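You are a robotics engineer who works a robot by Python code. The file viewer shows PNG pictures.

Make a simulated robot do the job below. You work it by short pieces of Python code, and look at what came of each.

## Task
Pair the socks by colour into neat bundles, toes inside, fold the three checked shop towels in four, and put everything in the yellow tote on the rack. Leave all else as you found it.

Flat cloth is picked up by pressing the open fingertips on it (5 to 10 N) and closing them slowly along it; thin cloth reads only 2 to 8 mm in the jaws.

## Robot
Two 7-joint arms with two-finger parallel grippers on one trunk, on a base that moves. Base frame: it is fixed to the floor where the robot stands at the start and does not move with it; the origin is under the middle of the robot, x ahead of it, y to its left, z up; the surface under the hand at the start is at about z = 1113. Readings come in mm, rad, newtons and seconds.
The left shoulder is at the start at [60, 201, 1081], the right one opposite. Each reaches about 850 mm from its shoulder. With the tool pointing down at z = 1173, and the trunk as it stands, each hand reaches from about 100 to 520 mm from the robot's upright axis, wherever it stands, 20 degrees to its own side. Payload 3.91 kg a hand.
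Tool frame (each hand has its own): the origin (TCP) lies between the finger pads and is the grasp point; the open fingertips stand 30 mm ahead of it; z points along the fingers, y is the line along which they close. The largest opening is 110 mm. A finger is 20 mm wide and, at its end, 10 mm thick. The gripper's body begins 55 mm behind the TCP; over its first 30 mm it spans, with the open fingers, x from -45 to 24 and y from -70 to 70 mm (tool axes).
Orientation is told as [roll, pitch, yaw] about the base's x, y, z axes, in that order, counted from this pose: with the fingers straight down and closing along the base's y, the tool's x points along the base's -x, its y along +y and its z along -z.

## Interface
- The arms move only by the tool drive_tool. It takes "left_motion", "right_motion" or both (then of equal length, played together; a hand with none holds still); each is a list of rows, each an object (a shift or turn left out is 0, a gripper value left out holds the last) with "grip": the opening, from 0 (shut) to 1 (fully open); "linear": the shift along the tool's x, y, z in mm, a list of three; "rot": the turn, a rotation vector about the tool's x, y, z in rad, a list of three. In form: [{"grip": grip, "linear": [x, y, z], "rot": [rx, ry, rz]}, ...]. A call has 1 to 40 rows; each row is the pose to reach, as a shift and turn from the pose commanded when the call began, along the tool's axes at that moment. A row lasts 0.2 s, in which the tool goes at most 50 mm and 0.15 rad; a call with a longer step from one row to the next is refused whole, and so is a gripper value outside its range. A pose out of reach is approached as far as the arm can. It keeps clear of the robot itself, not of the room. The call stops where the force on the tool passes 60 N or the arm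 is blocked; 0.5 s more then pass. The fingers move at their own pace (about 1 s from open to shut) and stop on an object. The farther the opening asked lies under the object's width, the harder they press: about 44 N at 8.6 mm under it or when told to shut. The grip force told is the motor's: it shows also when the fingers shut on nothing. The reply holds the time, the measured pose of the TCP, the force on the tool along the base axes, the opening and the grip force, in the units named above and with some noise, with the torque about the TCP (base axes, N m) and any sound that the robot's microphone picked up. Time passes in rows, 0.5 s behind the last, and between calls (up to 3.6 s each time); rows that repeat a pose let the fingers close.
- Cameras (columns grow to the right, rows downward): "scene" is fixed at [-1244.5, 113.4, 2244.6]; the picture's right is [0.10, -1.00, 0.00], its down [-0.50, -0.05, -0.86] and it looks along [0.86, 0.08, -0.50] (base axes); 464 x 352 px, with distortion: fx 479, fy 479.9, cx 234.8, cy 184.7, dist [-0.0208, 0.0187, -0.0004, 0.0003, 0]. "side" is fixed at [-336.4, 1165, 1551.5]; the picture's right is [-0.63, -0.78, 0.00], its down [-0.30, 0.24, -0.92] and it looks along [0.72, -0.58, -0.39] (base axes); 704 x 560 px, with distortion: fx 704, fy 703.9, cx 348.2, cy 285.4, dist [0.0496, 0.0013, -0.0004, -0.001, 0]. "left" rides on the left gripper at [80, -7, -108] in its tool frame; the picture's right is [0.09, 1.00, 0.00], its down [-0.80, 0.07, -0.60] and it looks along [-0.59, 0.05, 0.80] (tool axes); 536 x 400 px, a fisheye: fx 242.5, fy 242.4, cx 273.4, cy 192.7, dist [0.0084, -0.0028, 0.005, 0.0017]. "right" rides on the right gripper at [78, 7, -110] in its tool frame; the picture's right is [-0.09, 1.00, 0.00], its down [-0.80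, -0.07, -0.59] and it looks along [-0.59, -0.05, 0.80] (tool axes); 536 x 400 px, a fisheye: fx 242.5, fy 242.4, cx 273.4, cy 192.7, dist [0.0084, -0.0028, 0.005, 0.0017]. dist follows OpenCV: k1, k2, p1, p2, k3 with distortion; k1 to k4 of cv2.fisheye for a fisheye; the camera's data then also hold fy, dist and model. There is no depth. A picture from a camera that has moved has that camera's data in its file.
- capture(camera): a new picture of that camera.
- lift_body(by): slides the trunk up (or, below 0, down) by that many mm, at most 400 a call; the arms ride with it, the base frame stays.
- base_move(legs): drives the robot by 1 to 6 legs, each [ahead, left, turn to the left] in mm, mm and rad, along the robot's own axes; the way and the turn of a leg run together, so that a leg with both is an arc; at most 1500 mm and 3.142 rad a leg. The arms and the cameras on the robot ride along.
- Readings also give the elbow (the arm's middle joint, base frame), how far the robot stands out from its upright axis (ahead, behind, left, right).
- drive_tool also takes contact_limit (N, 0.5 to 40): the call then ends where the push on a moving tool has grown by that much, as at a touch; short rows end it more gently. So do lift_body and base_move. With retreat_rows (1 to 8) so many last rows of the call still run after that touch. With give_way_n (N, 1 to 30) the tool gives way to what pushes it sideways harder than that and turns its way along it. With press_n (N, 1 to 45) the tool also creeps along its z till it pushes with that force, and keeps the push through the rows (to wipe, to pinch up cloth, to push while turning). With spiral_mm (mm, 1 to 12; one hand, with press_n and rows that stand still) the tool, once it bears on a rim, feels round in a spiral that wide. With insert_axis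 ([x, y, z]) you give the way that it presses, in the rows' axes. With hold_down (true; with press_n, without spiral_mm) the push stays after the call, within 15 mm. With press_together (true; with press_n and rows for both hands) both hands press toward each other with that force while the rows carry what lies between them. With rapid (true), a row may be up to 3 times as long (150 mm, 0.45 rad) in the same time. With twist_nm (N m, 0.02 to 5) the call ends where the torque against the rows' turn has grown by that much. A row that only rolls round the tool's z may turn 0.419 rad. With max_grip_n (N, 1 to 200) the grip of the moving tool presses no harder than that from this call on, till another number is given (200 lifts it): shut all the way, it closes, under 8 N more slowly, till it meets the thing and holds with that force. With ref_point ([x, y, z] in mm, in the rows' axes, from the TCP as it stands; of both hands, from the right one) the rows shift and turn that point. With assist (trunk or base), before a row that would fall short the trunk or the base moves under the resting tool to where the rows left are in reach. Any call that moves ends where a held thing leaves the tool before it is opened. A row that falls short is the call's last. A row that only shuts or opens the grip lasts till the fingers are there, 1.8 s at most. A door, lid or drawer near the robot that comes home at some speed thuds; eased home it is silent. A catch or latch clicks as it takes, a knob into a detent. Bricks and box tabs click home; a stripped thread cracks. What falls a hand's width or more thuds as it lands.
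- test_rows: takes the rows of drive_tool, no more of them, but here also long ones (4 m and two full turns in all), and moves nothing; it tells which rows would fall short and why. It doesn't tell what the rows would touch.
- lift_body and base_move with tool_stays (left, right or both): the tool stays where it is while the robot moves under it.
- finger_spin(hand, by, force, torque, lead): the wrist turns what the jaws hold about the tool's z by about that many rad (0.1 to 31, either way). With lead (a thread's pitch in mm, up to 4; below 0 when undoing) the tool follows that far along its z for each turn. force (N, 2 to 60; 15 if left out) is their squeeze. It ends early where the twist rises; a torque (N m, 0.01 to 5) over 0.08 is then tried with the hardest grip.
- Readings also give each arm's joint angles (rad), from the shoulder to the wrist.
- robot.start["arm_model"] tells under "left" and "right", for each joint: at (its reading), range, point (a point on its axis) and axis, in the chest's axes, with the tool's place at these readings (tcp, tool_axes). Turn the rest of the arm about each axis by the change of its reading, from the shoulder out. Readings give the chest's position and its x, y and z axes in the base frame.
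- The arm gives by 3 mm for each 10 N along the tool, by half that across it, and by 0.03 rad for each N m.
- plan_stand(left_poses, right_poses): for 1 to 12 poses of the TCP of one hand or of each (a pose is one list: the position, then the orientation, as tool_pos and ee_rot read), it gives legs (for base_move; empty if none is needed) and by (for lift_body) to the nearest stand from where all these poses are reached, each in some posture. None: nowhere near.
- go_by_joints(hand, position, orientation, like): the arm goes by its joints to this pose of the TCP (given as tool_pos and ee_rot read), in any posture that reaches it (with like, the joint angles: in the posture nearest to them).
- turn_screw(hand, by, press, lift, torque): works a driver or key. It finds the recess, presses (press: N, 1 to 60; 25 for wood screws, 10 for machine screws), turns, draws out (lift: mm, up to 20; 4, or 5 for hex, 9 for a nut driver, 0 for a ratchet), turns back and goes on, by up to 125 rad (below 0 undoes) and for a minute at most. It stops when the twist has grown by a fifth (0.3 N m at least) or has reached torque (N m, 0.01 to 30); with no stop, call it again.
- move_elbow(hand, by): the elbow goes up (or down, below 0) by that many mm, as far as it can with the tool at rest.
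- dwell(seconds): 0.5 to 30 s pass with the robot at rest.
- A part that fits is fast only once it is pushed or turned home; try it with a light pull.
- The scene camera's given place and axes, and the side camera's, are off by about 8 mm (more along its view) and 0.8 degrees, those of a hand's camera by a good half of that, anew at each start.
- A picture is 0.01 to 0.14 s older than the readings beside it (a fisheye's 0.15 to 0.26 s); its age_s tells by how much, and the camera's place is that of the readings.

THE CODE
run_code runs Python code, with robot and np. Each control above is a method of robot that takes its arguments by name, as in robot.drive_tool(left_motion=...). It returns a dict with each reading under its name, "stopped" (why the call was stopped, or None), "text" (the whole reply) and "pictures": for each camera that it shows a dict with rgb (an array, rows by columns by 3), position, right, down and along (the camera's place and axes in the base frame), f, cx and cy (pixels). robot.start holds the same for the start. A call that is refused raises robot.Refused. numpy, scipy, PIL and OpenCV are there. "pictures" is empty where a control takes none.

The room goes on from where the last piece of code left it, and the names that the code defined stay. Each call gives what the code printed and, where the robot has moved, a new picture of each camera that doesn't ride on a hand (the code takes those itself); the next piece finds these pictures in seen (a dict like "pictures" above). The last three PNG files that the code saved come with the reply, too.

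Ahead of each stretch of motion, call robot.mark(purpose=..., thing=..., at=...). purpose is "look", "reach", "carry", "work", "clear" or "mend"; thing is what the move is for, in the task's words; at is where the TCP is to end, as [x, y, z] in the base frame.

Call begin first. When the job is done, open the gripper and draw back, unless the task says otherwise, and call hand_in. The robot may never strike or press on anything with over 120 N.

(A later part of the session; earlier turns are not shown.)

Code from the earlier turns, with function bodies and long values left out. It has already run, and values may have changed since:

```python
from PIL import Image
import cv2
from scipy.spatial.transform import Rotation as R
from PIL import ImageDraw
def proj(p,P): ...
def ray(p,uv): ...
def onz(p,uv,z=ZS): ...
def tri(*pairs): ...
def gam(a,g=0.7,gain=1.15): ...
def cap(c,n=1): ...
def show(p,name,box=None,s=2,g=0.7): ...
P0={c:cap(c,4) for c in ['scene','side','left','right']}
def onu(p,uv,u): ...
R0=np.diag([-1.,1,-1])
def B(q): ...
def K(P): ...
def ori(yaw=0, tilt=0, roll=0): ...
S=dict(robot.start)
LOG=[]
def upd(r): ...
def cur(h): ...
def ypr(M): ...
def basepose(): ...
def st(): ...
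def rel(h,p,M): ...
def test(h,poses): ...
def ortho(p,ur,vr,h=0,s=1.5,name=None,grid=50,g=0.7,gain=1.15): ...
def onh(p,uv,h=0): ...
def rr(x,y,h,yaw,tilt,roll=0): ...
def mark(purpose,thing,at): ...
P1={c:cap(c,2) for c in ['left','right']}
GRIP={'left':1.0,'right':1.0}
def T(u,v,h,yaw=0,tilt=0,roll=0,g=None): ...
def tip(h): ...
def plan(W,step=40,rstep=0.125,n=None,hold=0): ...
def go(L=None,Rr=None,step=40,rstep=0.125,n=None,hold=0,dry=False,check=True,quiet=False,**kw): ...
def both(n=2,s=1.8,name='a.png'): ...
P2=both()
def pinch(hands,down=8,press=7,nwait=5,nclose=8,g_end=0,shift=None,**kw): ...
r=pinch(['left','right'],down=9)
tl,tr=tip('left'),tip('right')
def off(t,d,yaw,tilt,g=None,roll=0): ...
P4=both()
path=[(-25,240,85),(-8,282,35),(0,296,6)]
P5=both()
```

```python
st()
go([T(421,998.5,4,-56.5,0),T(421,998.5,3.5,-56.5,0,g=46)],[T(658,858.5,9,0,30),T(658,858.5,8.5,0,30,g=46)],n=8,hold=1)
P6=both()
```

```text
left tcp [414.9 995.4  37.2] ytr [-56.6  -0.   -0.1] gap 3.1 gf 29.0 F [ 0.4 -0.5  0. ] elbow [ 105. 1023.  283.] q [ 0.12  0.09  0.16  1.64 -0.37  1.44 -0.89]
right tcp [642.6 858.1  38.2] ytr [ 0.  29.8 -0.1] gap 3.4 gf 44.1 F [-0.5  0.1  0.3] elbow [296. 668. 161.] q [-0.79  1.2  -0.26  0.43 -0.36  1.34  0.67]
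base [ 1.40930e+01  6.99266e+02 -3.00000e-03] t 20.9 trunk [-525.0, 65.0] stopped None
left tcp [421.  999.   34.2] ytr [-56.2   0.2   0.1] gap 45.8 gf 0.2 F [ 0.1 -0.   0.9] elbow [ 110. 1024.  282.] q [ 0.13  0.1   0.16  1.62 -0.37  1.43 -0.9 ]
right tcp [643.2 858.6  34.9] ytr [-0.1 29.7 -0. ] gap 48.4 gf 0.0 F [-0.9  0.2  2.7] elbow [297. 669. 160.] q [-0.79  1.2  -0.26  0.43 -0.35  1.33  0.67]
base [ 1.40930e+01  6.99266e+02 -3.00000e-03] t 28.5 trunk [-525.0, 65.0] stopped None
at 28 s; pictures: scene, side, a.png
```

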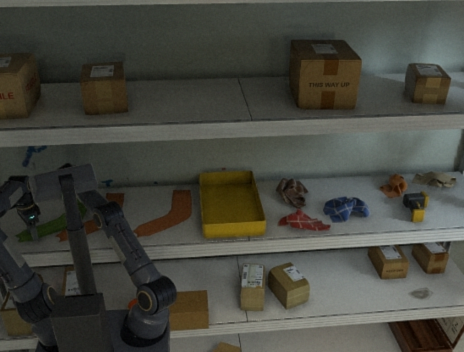

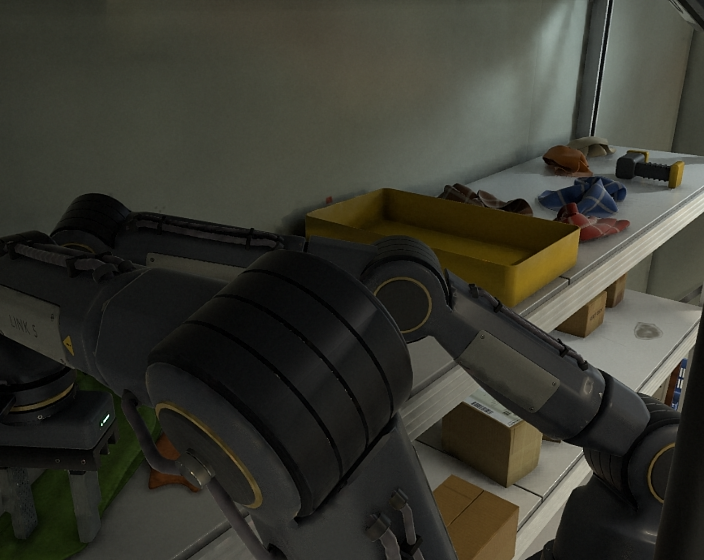

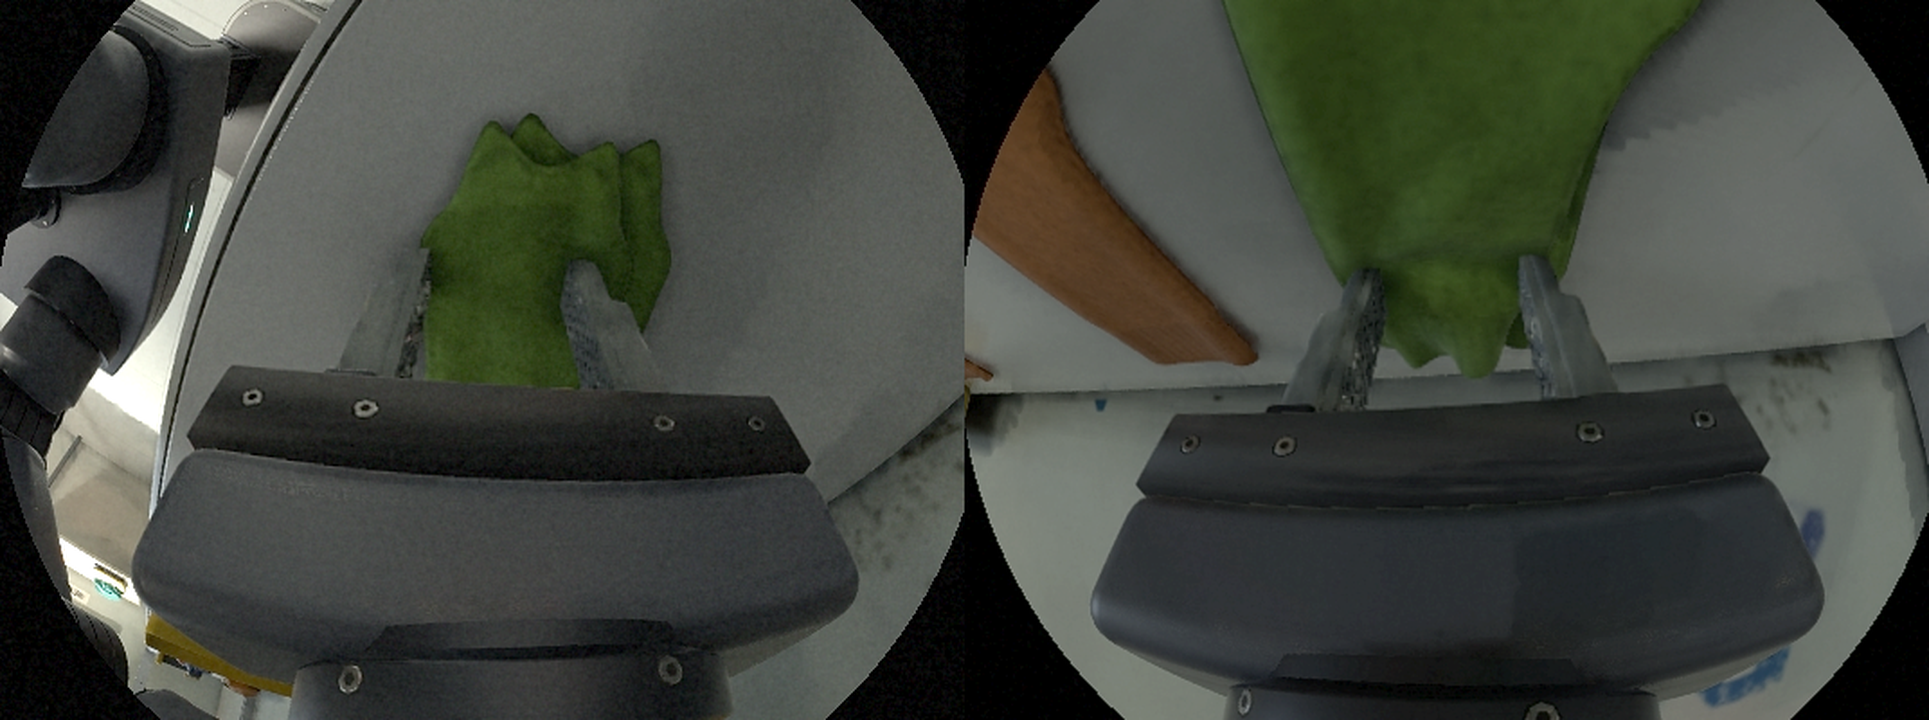

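```python
from scipy.spatial import cKDTree
from scipy.optimize import least_squares
def toolcam(c):
    p=P6[c]; M=R.from_euler('xyz',S[c+'_ee_rot']).as_matrix()@R0
    return dict(p,position=M.T@(p['position']-np.array(S[c+'_tool_pos'])),right=M.T@p['right'],down=M.T@p['down'],along=M.T@p['along'])
TC={c:toolcam(c) for c in('left','right')}
ims=[]
for c in('left','right'):
    for P,g in((P4,3.2),(P0,110)):
        im=Image.fromarray(gam(P[c]['rgb'])).crop((160,120,400,190)).resize((240*7,70*7),Image.BICUBIC); d=ImageDraw.Draw(im)
        for y in(-g/2-10,-g/2,g/2,g/2+10):
            for x in(10,-10):
                q=(proj(TC[c],[x,y,30])+0.5-[160,120])*7; d.ellipse([q[0]-3,q[1]-3,q[0]+3,q[1]+3],fill='red' if x>0 else 'cyan')
        ims.append(np.array(im))
Image.fromarray(np.vstack(ims[:2])).save('a.png');Image.fromarray(np.vstack(ims[2:])).save('b.png')
```

```text
at 28 s; pictures: a.png, b.png
```

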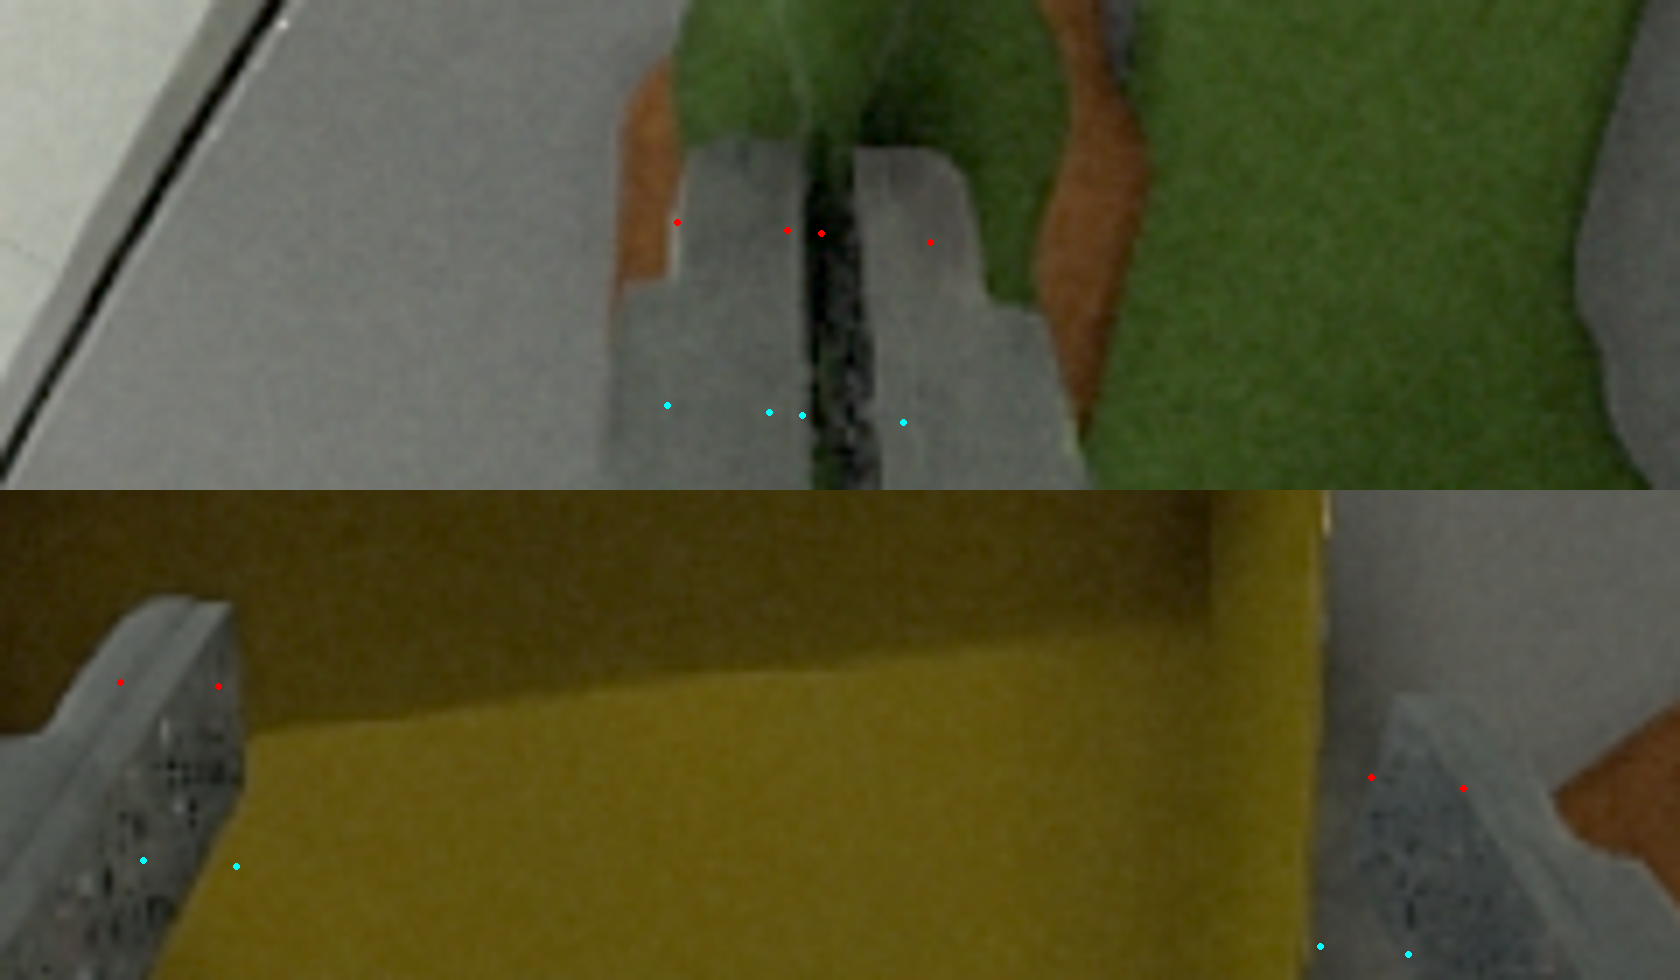

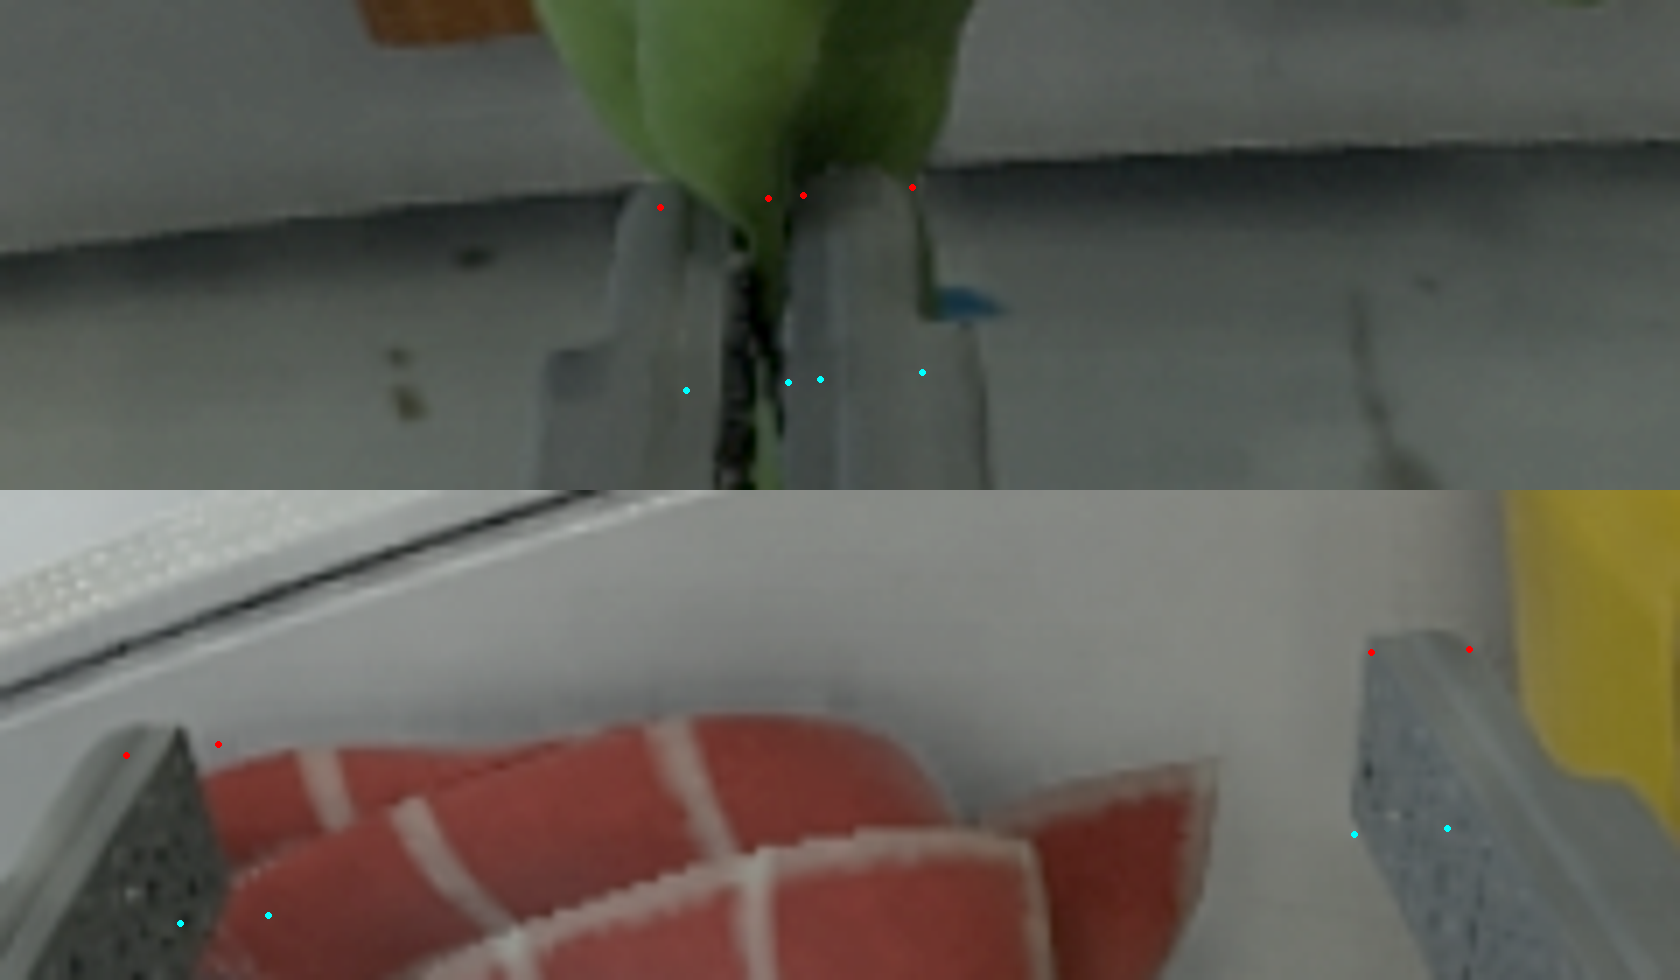

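```python
CAL={c:np.zeros(6) for c in('left','right','side','scene')}
def adj(p,x):
    A=np.stack([p['right'],p['down'],p['along']],1); u_,_,vt=np.linalg.svd(A); A=u_@vt
    A2=A@R.from_rotvec(x[3:]).as_matrix()
    return dict(p,position=np.asarray(p['position'])+A@x[:3],right=A2[:,0],down=A2[:,1],along=A2[:,2])
from scipy import ndimage as ndi
def ocont(p):
    a=cv2.GaussianBlur(p['rgb'].astype(np.float32),(0,0),0.6); a=cv2.resize(a,None,fx=3,fy=3,interpolation=cv2.INTER_CUBIC)
    s=a.sum(2)+1; q=(a[...,0]-a[...,1])/s
    m=(q>0.085)&(a[...,0]>25)&((a[...,1]-a[...,2])/s>0.04)&((a[...,1]-a[...,2])/s<0.25)
    m=ndi.binary_fill_holes(ndi.binary_opening(m,iterations=3))
    cs,_=cv2.findContours(m.astype(np.uint8),cv2.RETR_EXTERNAL,cv2.CHAIN_APPROX_NONE)
    pts=np.vstack([c[:,0,:] for c in cs if len(c)>120]); uv=(pts+0.5)/3-0.5
    q=onh(p,uv,3); k=(q[:,0]>340)&(q[:,0]<740)&(q[:,1]>355)&(q[:,1]<930)
    return uv[k]
ref_uv=ocont(P0['side'])
obs=[(c,P[c]) for P,c in((P0,'left'),(P1,'left'),(P1,'right'),(P2,'left'),(P2,'right'),(P4,'right'),(P5,'right'),(P0,'scene'))]
OB=[(c,p,ocont(p)[::6]) for c,p in obs]
ft={'left':[((10,-55,30),(233,113)),((-10,-55,30),(248,295)),((10,55,30),(1398,203)),((-10,55,30),(1352,378))],
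    'right':[((10,-55,30),(182,237)),((-10,-55,30),(232,405)),((10,55,30),(1367,147)),((-10,55,30),(1351,325))]}
names=list(CAL)
def res(x,sel=None,parts=False):
    X={c:x[6*i:6*i+6] for i,c in enumerate(names)}; out=[]
    refK=onh(adj(P0['side'],X['side']),ref_uv,3)
    for j,(c,p,uv) in enumerate(OB):
        tr_=cKDTree(proj(adj(p,X[c]),B(refK))); d,_=tr_.query(uv)
        if sel is not None: d=d[sel[j]]
        out.append(d)
    if parts: return out
    out=[np.sign(d)*np.sqrt(2*np.log1p((d/1.2)**2/2))*np.sqrt(25/max(len(d),25)) for d in out]
    for c in ft:
        for P_,uv in ft[c]: out.append((proj(adj(TC[c],X[c]),P_)-(np.array(uv)/7-0.5+[160,120]))/0.6)
    for c in names:
        s=np.array([3,3,3,.006,.006,.006])*(1 if c in ft else 1.8); out.append(X[c]/s)
    return np.concatenate(out)
x=np.zeros(24); sc_=np.tile([1,1,1,.003,.003,.003],4)
def res0(y,c): return np.concatenate([(proj(adj(TC[c],y),P_)-(np.array(uv)/7-0.5+[160,120]))/0.6 for P_,uv in ft[c]]+[y/np.array([3,3,3,.006,.006,.006])])
for i,c in enumerate(('left','right')): x[6*i:6*i+6]=least_squares(res0,np.zeros(6),args=(c,),x_scale=sc_[:6]).x
for thr in(10,6,3.5):
    sel=[d<thr for d in res(x,parts=True)]
    x=least_squares(lambda y:res(y*sc_,sel),x/sc_+1e-3,diff_step=None,jac='3-point',max_nfev=40).x*sc_
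    print(thr,[(int(s.sum()),round(float(np.median(d[s])),2)) for s,d in zip(sel,res(x,parts=True))])
for i,c in enumerate(names): CAL[c]=x[6*i:6*i+6]; print(c,np.round(CAL[c][:3],1),np.round(np.degrees(CAL[c][3:]),2))
for c in ft: print(c,np.round(res0(CAL[c],c)[:8]*0.6,1))
_cap=cap
def cap(c,n=1): return adj(_cap(c,n),CAL[c])
ims=[np.array(ortho(adj(P[c],CAL[c]),(280,780),(350,1100),h=3,s=1.2)) for P,c in((P0,'side'),(P1,'left'),(P2,'left'),(P5,'right'))]
Image.fromarray(np.vstack([np.hstack(ims[:2]),np.hstack(ims[2:])])).save('a.png')
ortho(adj(P6['left'],CAL['left']),(300,500),(900,1120),h=6,s=4,name='b.png',grid=20)
```

```text
10 [(259, 0.59), (181, 0.61), (199, 0.49), (158, 0.76), (330, 1.1), (169, 0.44), (171, 2.11), (162, 0.27)]
6 [(246, 0.59), (166, 0.46), (187, 0.62), (236, 0.97), (334, 1.11), (160, 0.32), (184, 1.96), (162, 0.25)]
3.5 [(236, 0.57), (162, 0.46), (171, 0.57), (221, 0.91), (325, 1.04), (156, 0.3), (168, 1.73), (162, 0.26)]
left [-2.4  6.4  1.5] [-0.52 -0.    0.31]
right [1.7 2.  1.9] [-0.05  0.21 -0.53]
side [-6.6 -3.6 -0.8] [-0.05 -0.11 -0.21]
scene [-0.   0.1 -0.3] [ 0.21 -0.14 -0.36]
left [ 0.7  0.   0.9  0.4 -0.3 -0.1 -0.9 -0.3]
right [ 1.5 -1.8  1.5 -0.9 -1.4 -0.9 -1.7  0.1]
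at 28 s; pictures: a.png, b.png
```

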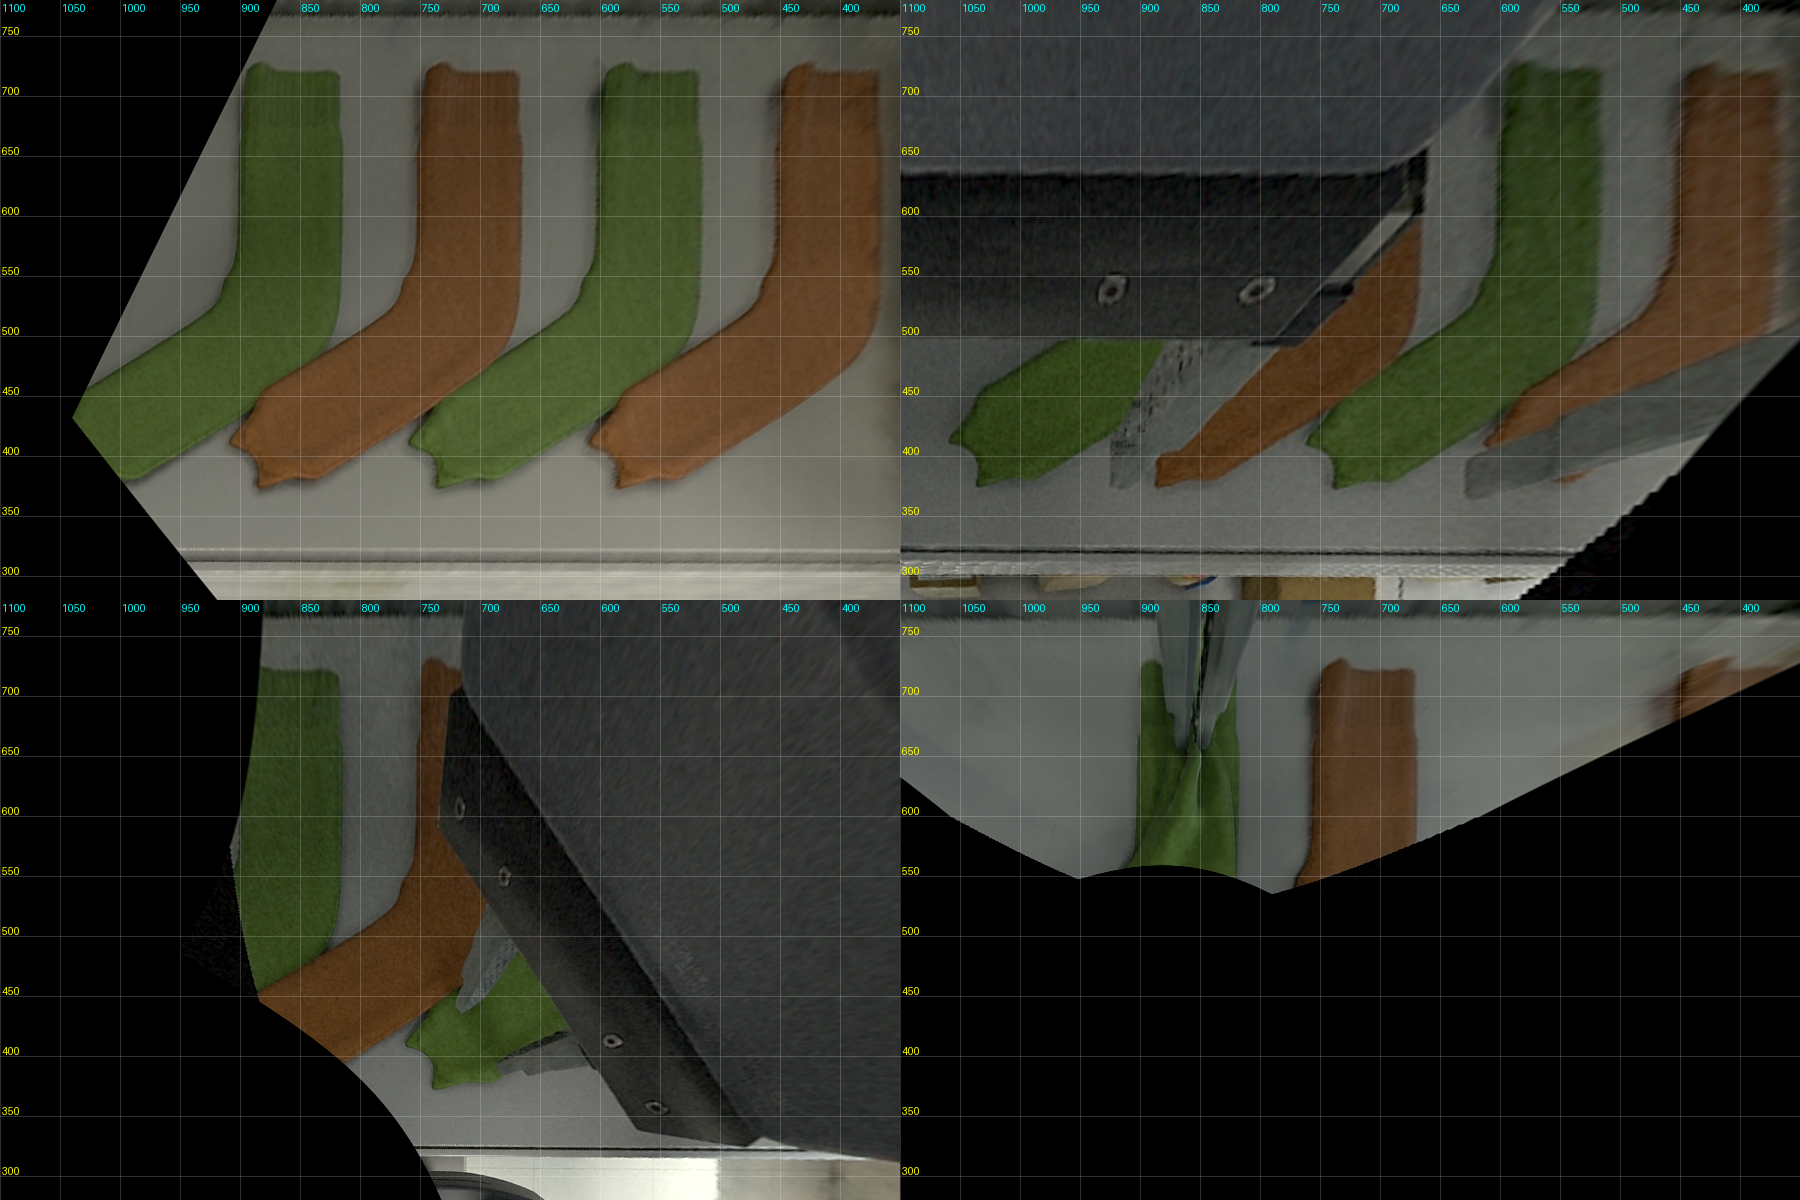

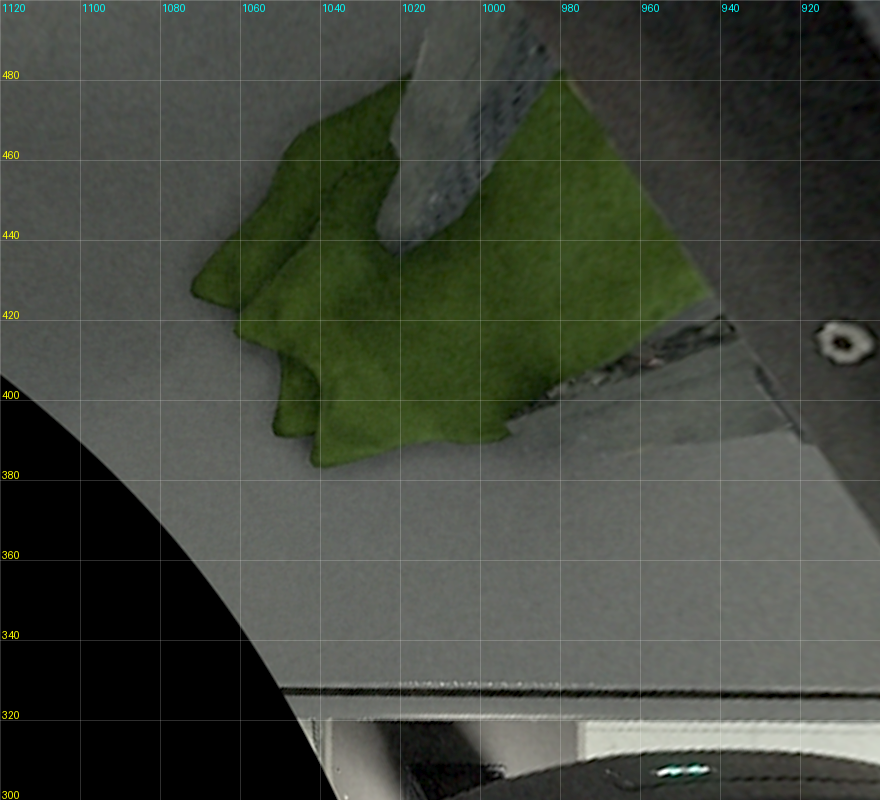

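```python
Lw=[T(421,1000,28,-50,0),T(424,1012,36,-10,0,g=42),T(425,1018,19,29.5,0,g=40)]
Rw=[T(645,850,45,0,30),T(620,650,75,0,28),T(662,413,26,0,25,g=44)]
mark('reach','green socks, toes',Lw[-1][0])
go(Lw,Rw)
P7=both()
ortho(P7['left'],(330,760),(750,1150),h=6,s=2,name='b.png')
```

```text
left tcp [ 425.1 1017.    48.2] ytr [29.4 -0.3  0.4] gap 40.8 gf 0.0 F [ 0.2 -0.  -0.2] elbow [ 114. 1022.  283.] q [ 0.07  0.11  0.05  1.55 -0.36  1.48  0.53]
right tcp [651.4 413.5  52.7] ytr [ 0.3 25.2  0.2] gap 44.5 gf 0.1 F [-0.2  0.1 -0.2] elbow [250. 430. 247.] q [-0.16  0.56 -0.26  1.03 -0.18  1.1  -0.07]
base [ 1.40930e+01  6.99266e+02 -3.00000e-03] t 33.0 trunk [-525.0, 65.0] stopped None
at 33 s; pictures: scene, side, a.png, b.png
```

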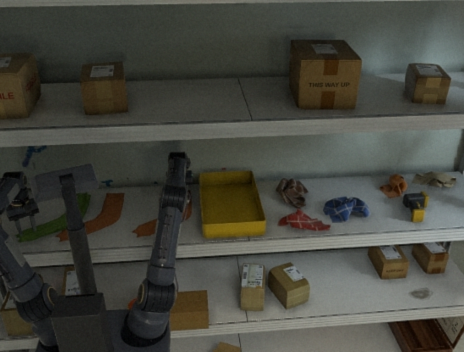

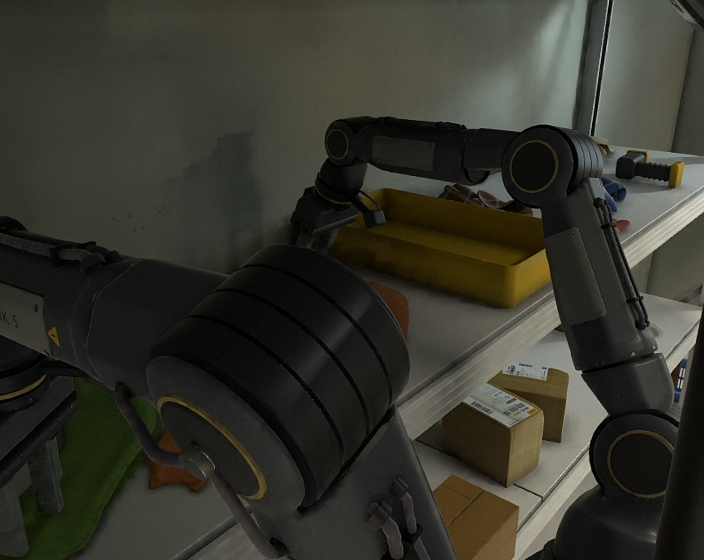

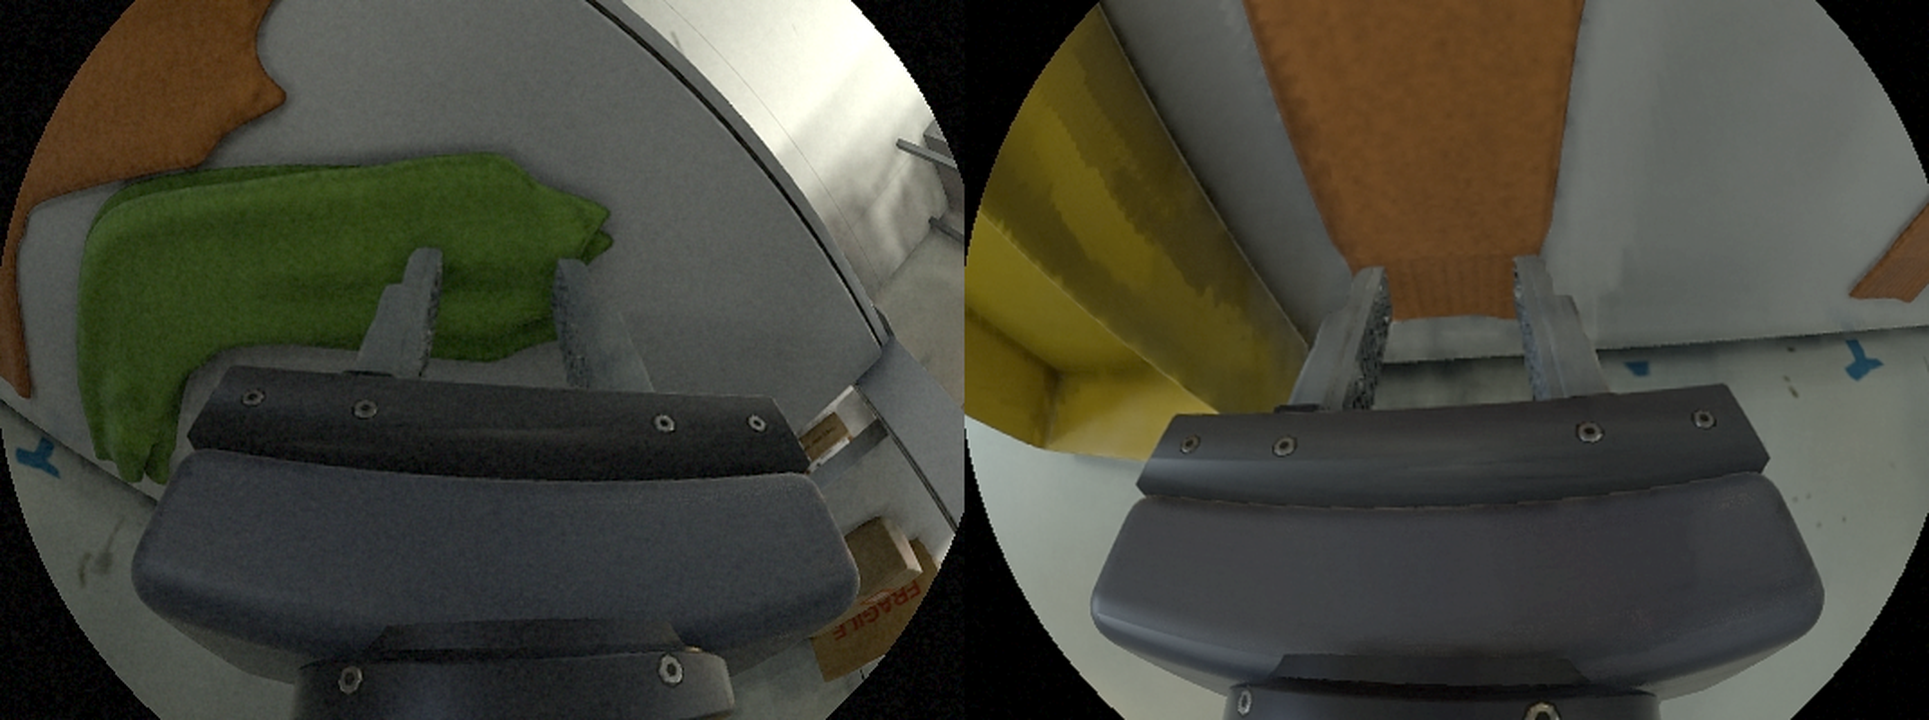

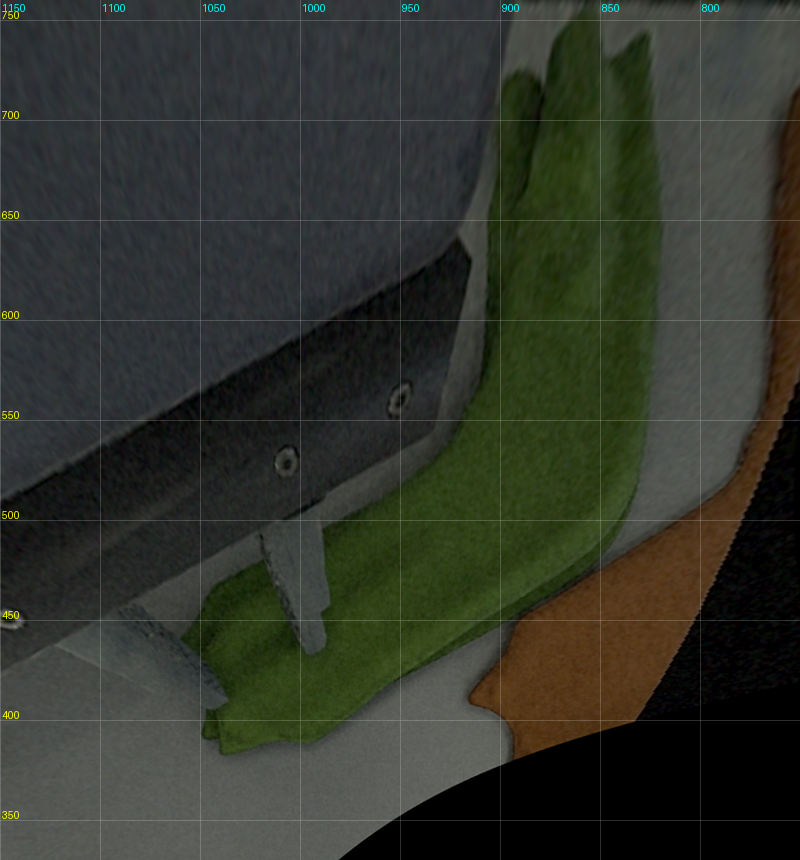

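```python
def pinch(hands,down=8,press=7,nwait=4,nclose=7,g_end=0,shift=None,drift=None,**kw):
    rows={}
    for h in hands:
        p0,M0=cur(h); dn=down[h] if isinstance(down,dict) else down
        sh=np.zeros(3) if not shift or h not in shift else np.r_[shift[h][:2],0.]
        dr=np.zeros(3) if not drift or h not in drift else M0.T@np.r_[drift[h][:2],0.]
        d=M0.T@(np.array([0,0,-dn])+sh); g0=GRIP[h]; ge=g_end/110.
        d1=M0.T@(np.array([0,0,-dn*0.55])+sh)
        rr_=[dict(linear=[float(x) for x in d1],grip=g0)]+[dict(linear=[float(x) for x in d],grip=g0)]*(1+nwait)
        rr_+=[dict(linear=[float(x) for x in d+dr*i/nclose],grip=float(g0+(ge-g0)*min(i+1,nclose)/nclose)) for i in range(nclose+1)]
        rows[h+'_motion']=rr_; GRIP[h]=ge
    r=upd(robot.drive_tool(**rows,press_n=press,**kw)); LOG.append(r['text'])
    if r['stopped']: print('STOPPED',r['stopped'])
    st(); print('tips',{h:np.round(tip(h),1) for h in hands}); return r
def dirv(a): return np.array([np.cos(np.radians(a)),np.sin(np.radians(a)),0])
r=pinch(['left'],down=13,drift={'left':16*dirv(-60.5)})
P8=both()
```

```text
left tcp [ 433.1 1003.5   33.3] ytr [29.7  0.1  0.2] gap 6.5 gf 7.7 F [-1.3  1.2  6.4] elbow [ 123. 1021.  282.] q [ 0.05  0.14  0.06  1.58 -0.36  1.43  0.58]
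right tcp [651.2 413.3  52.7] ytr [ 0.3 25.2  0.2] gap 44.5 gf 0.0 F [-0.4  0.1 -0.3] elbow [250. 430. 247.] q [-0.16  0.56 -0.26  1.03 -0.18  1.11 -0.07]
base [ 1.40930e+01  6.99266e+02 -3.00000e-03] t 36.6 trunk [-525.0, 65.0] stopped None
tips {'left': array([ 433.1, 1003.6,    3.3])}
at 37 s; pictures: scene, side, a.png
```

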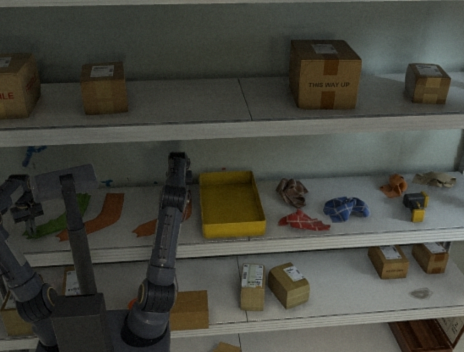

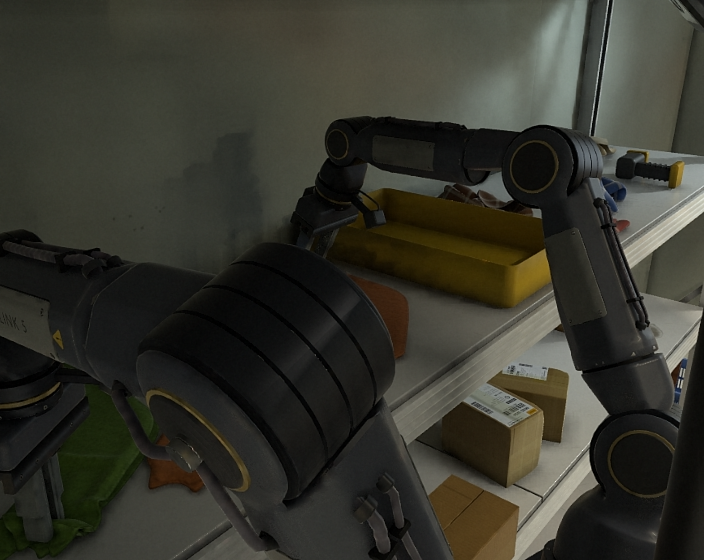

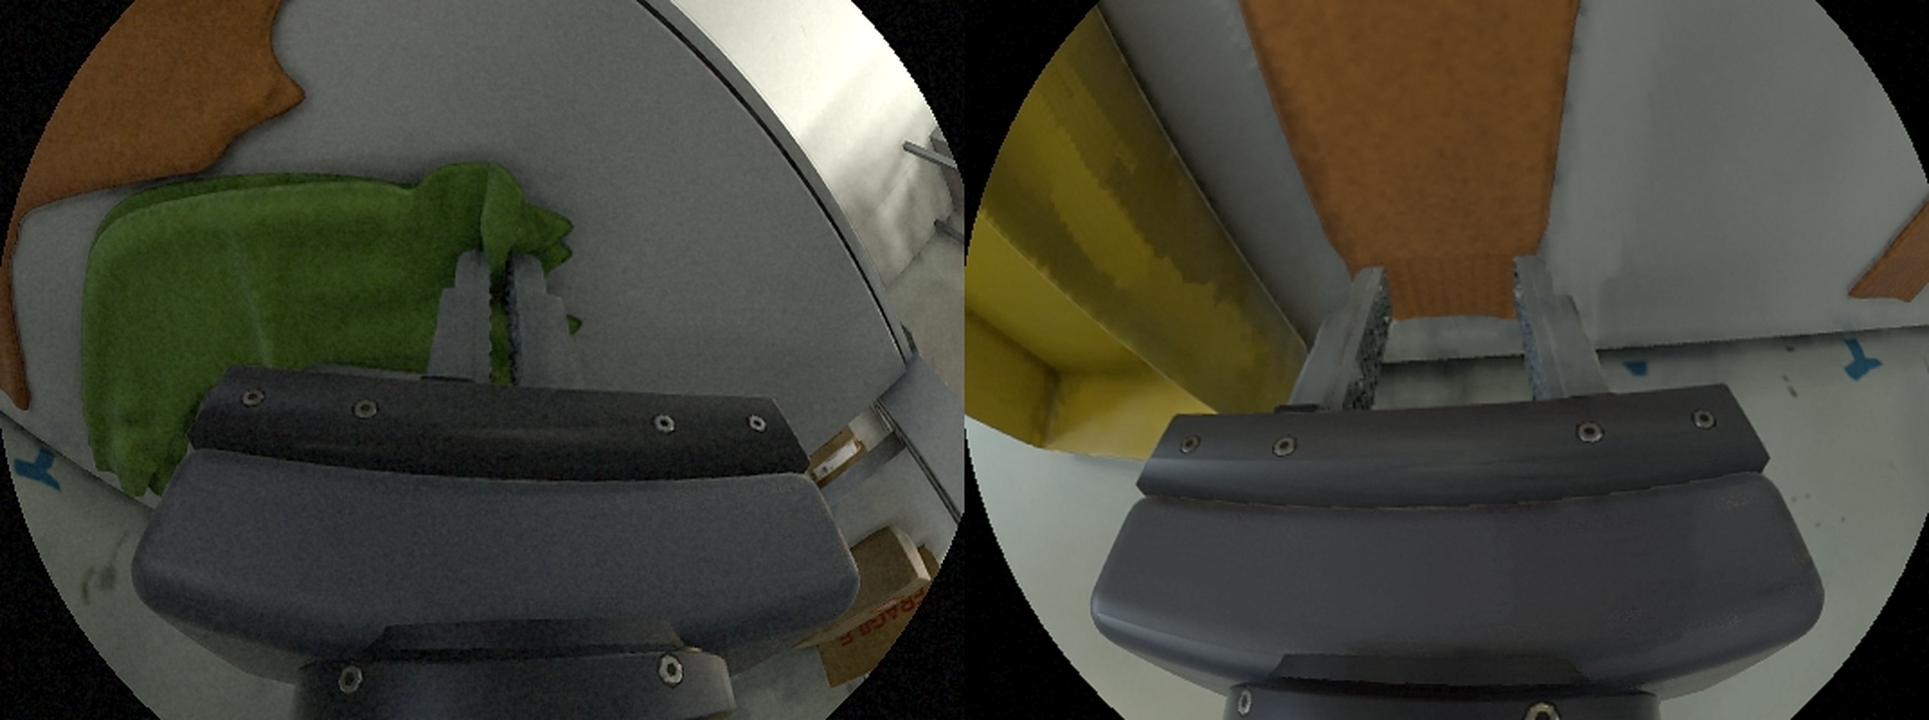

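```python
st()
Lw=[T(441,989,38,31,0,4),T(475,945,72,38,0,12),T(515,903,58,47,0,18),T(538,878,24,52,0,20)]
go(Lw,dry=True)
mark('work','green socks, fold the toes in',Lw[-1][0])
go(Lw,step=20)
P9=both()
```

```text
left tcp [ 433.1 1003.5   33.3] ytr [29.7  0.1  0.2] gap 6.5 gf 7.7 F [-1.3  1.2  6.4] elbow [ 123. 1021.  282.] q [ 0.05  0.14  0.06  1.58 -0.36  1.43  0.58]
right tcp [651.2 413.3  52.7] ytr [ 0.3 25.2  0.2] gap 44.5 gf 0.0 F [-0.4  0.1 -0.3] elbow [250. 430. 247.] q [-0.16  0.56 -0.26  1.03 -0.18  1.11 -0.07]
base [ 1.40930e+01  6.99266e+02 -3.00000e-03] t 36.6 trunk [-525.0, 65.0] stopped None
8 rows: every row is in reach
left tcp [545.8 870.6  49.7] ytr [51.8 -0.2 20. ] gap 6.2 gf 7.5 F [-0.5 -0.1 -0.1] elbow [303. 924. 218.] q [-0.28  0.77  0.05  0.82 -0.49  1.98  1.19]
right tcp [651.  412.6  52.4] ytr [ 0.3 25.2  0.3] gap 44.5 gf 0.2 F [-0.2  0.1 -0.2] elbow [249. 429. 248.] q [-0.16  0.55 -0.26  1.04 -0.18  1.1  -0.07]
base [ 1.40930e+01  6.99266e+02 -3.00000e-03] t 39.9 trunk [-525.0, 65.0] stopped None
at 40 s; pictures: scene, side, a.png
```

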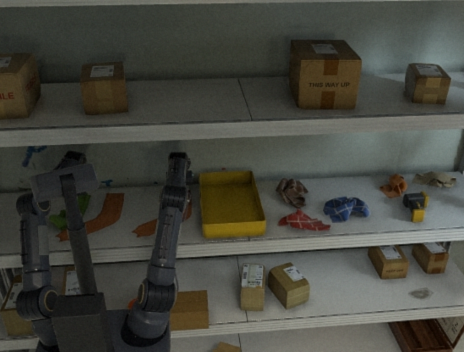

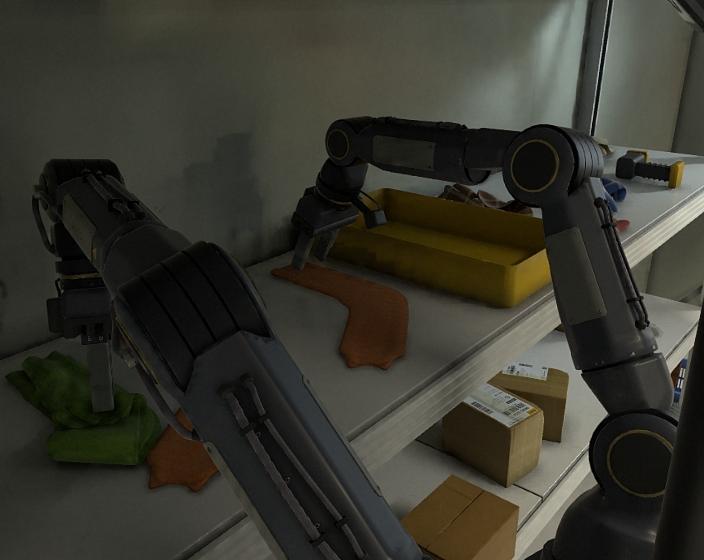

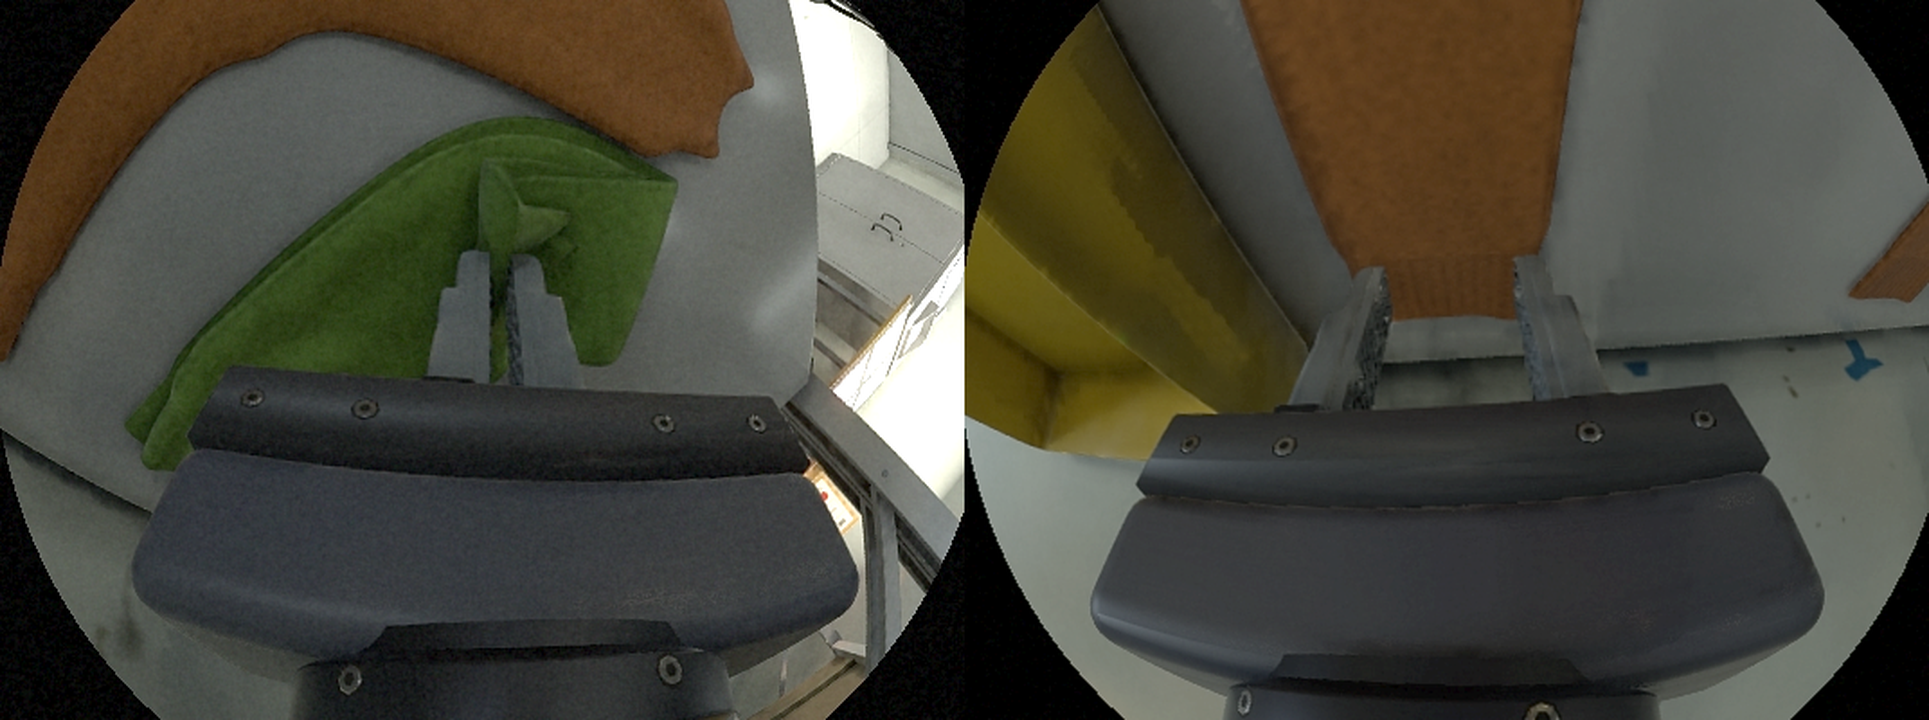

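```python
a=ortho(P9['left'],(400,760),(780,1020),h=10,s=2.5,grid=20); b=ortho(cap('side',2),(400,760),(780,1020),h=10,s=2.5,grid=20)
Image.fromarray(np.hstack([a,b])).save('a.png')
for t in (-5,0,5,10): print(t,test('left',[T(700,860,3,0,t)[:2]]))
for y in (-20,-35): print(y,test('left',[T(700,860,3,0,10)[:2],T(600,870,100,y/2,30)[:2],T(485,915,30,y,45)[:2]]))
```

```text
-5 left hand would fall short: row 1 (row 1: joint 6 at its end (1 is at the shoulder); short by 81.0 mm and 0.471 rad; no clear posture reaches the last pose from here; it does with the base 200.0 mm ahead and 0.0 to the left; it does with the tool turned by [0.105, -0.506, 0.0] rad about the base axes; with assist the robot looks for a place from which the rows are in reach)
0 left hand would fall short: row 1 (row 1: joint 6 at its end (1 is at the shoulder); short by 56.0 mm and 0.349 rad; no clear posture reaches the last pose from here; it does with the base 100.0 mm ahead and 0.0 to the left; it does with the tool turned by [0.105, -0.506, 0.0] rad about the base axes; with assist the robot looks for a place from which the rows are in reach)
5 left hand would fall short: row 1 (row 1: joint 4 at its end (1 is at the shoulder); short by 22.0 mm and 0.14 rad; the last pose is in reach with the trunk moved by 50.0 mm; with assist the robot looks for a place from which the rows are in reach)
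10 every row is in reach
-20 every row is in reach
-35 every row is in reach
at 40 s; pictures: scene, side, a.png
```

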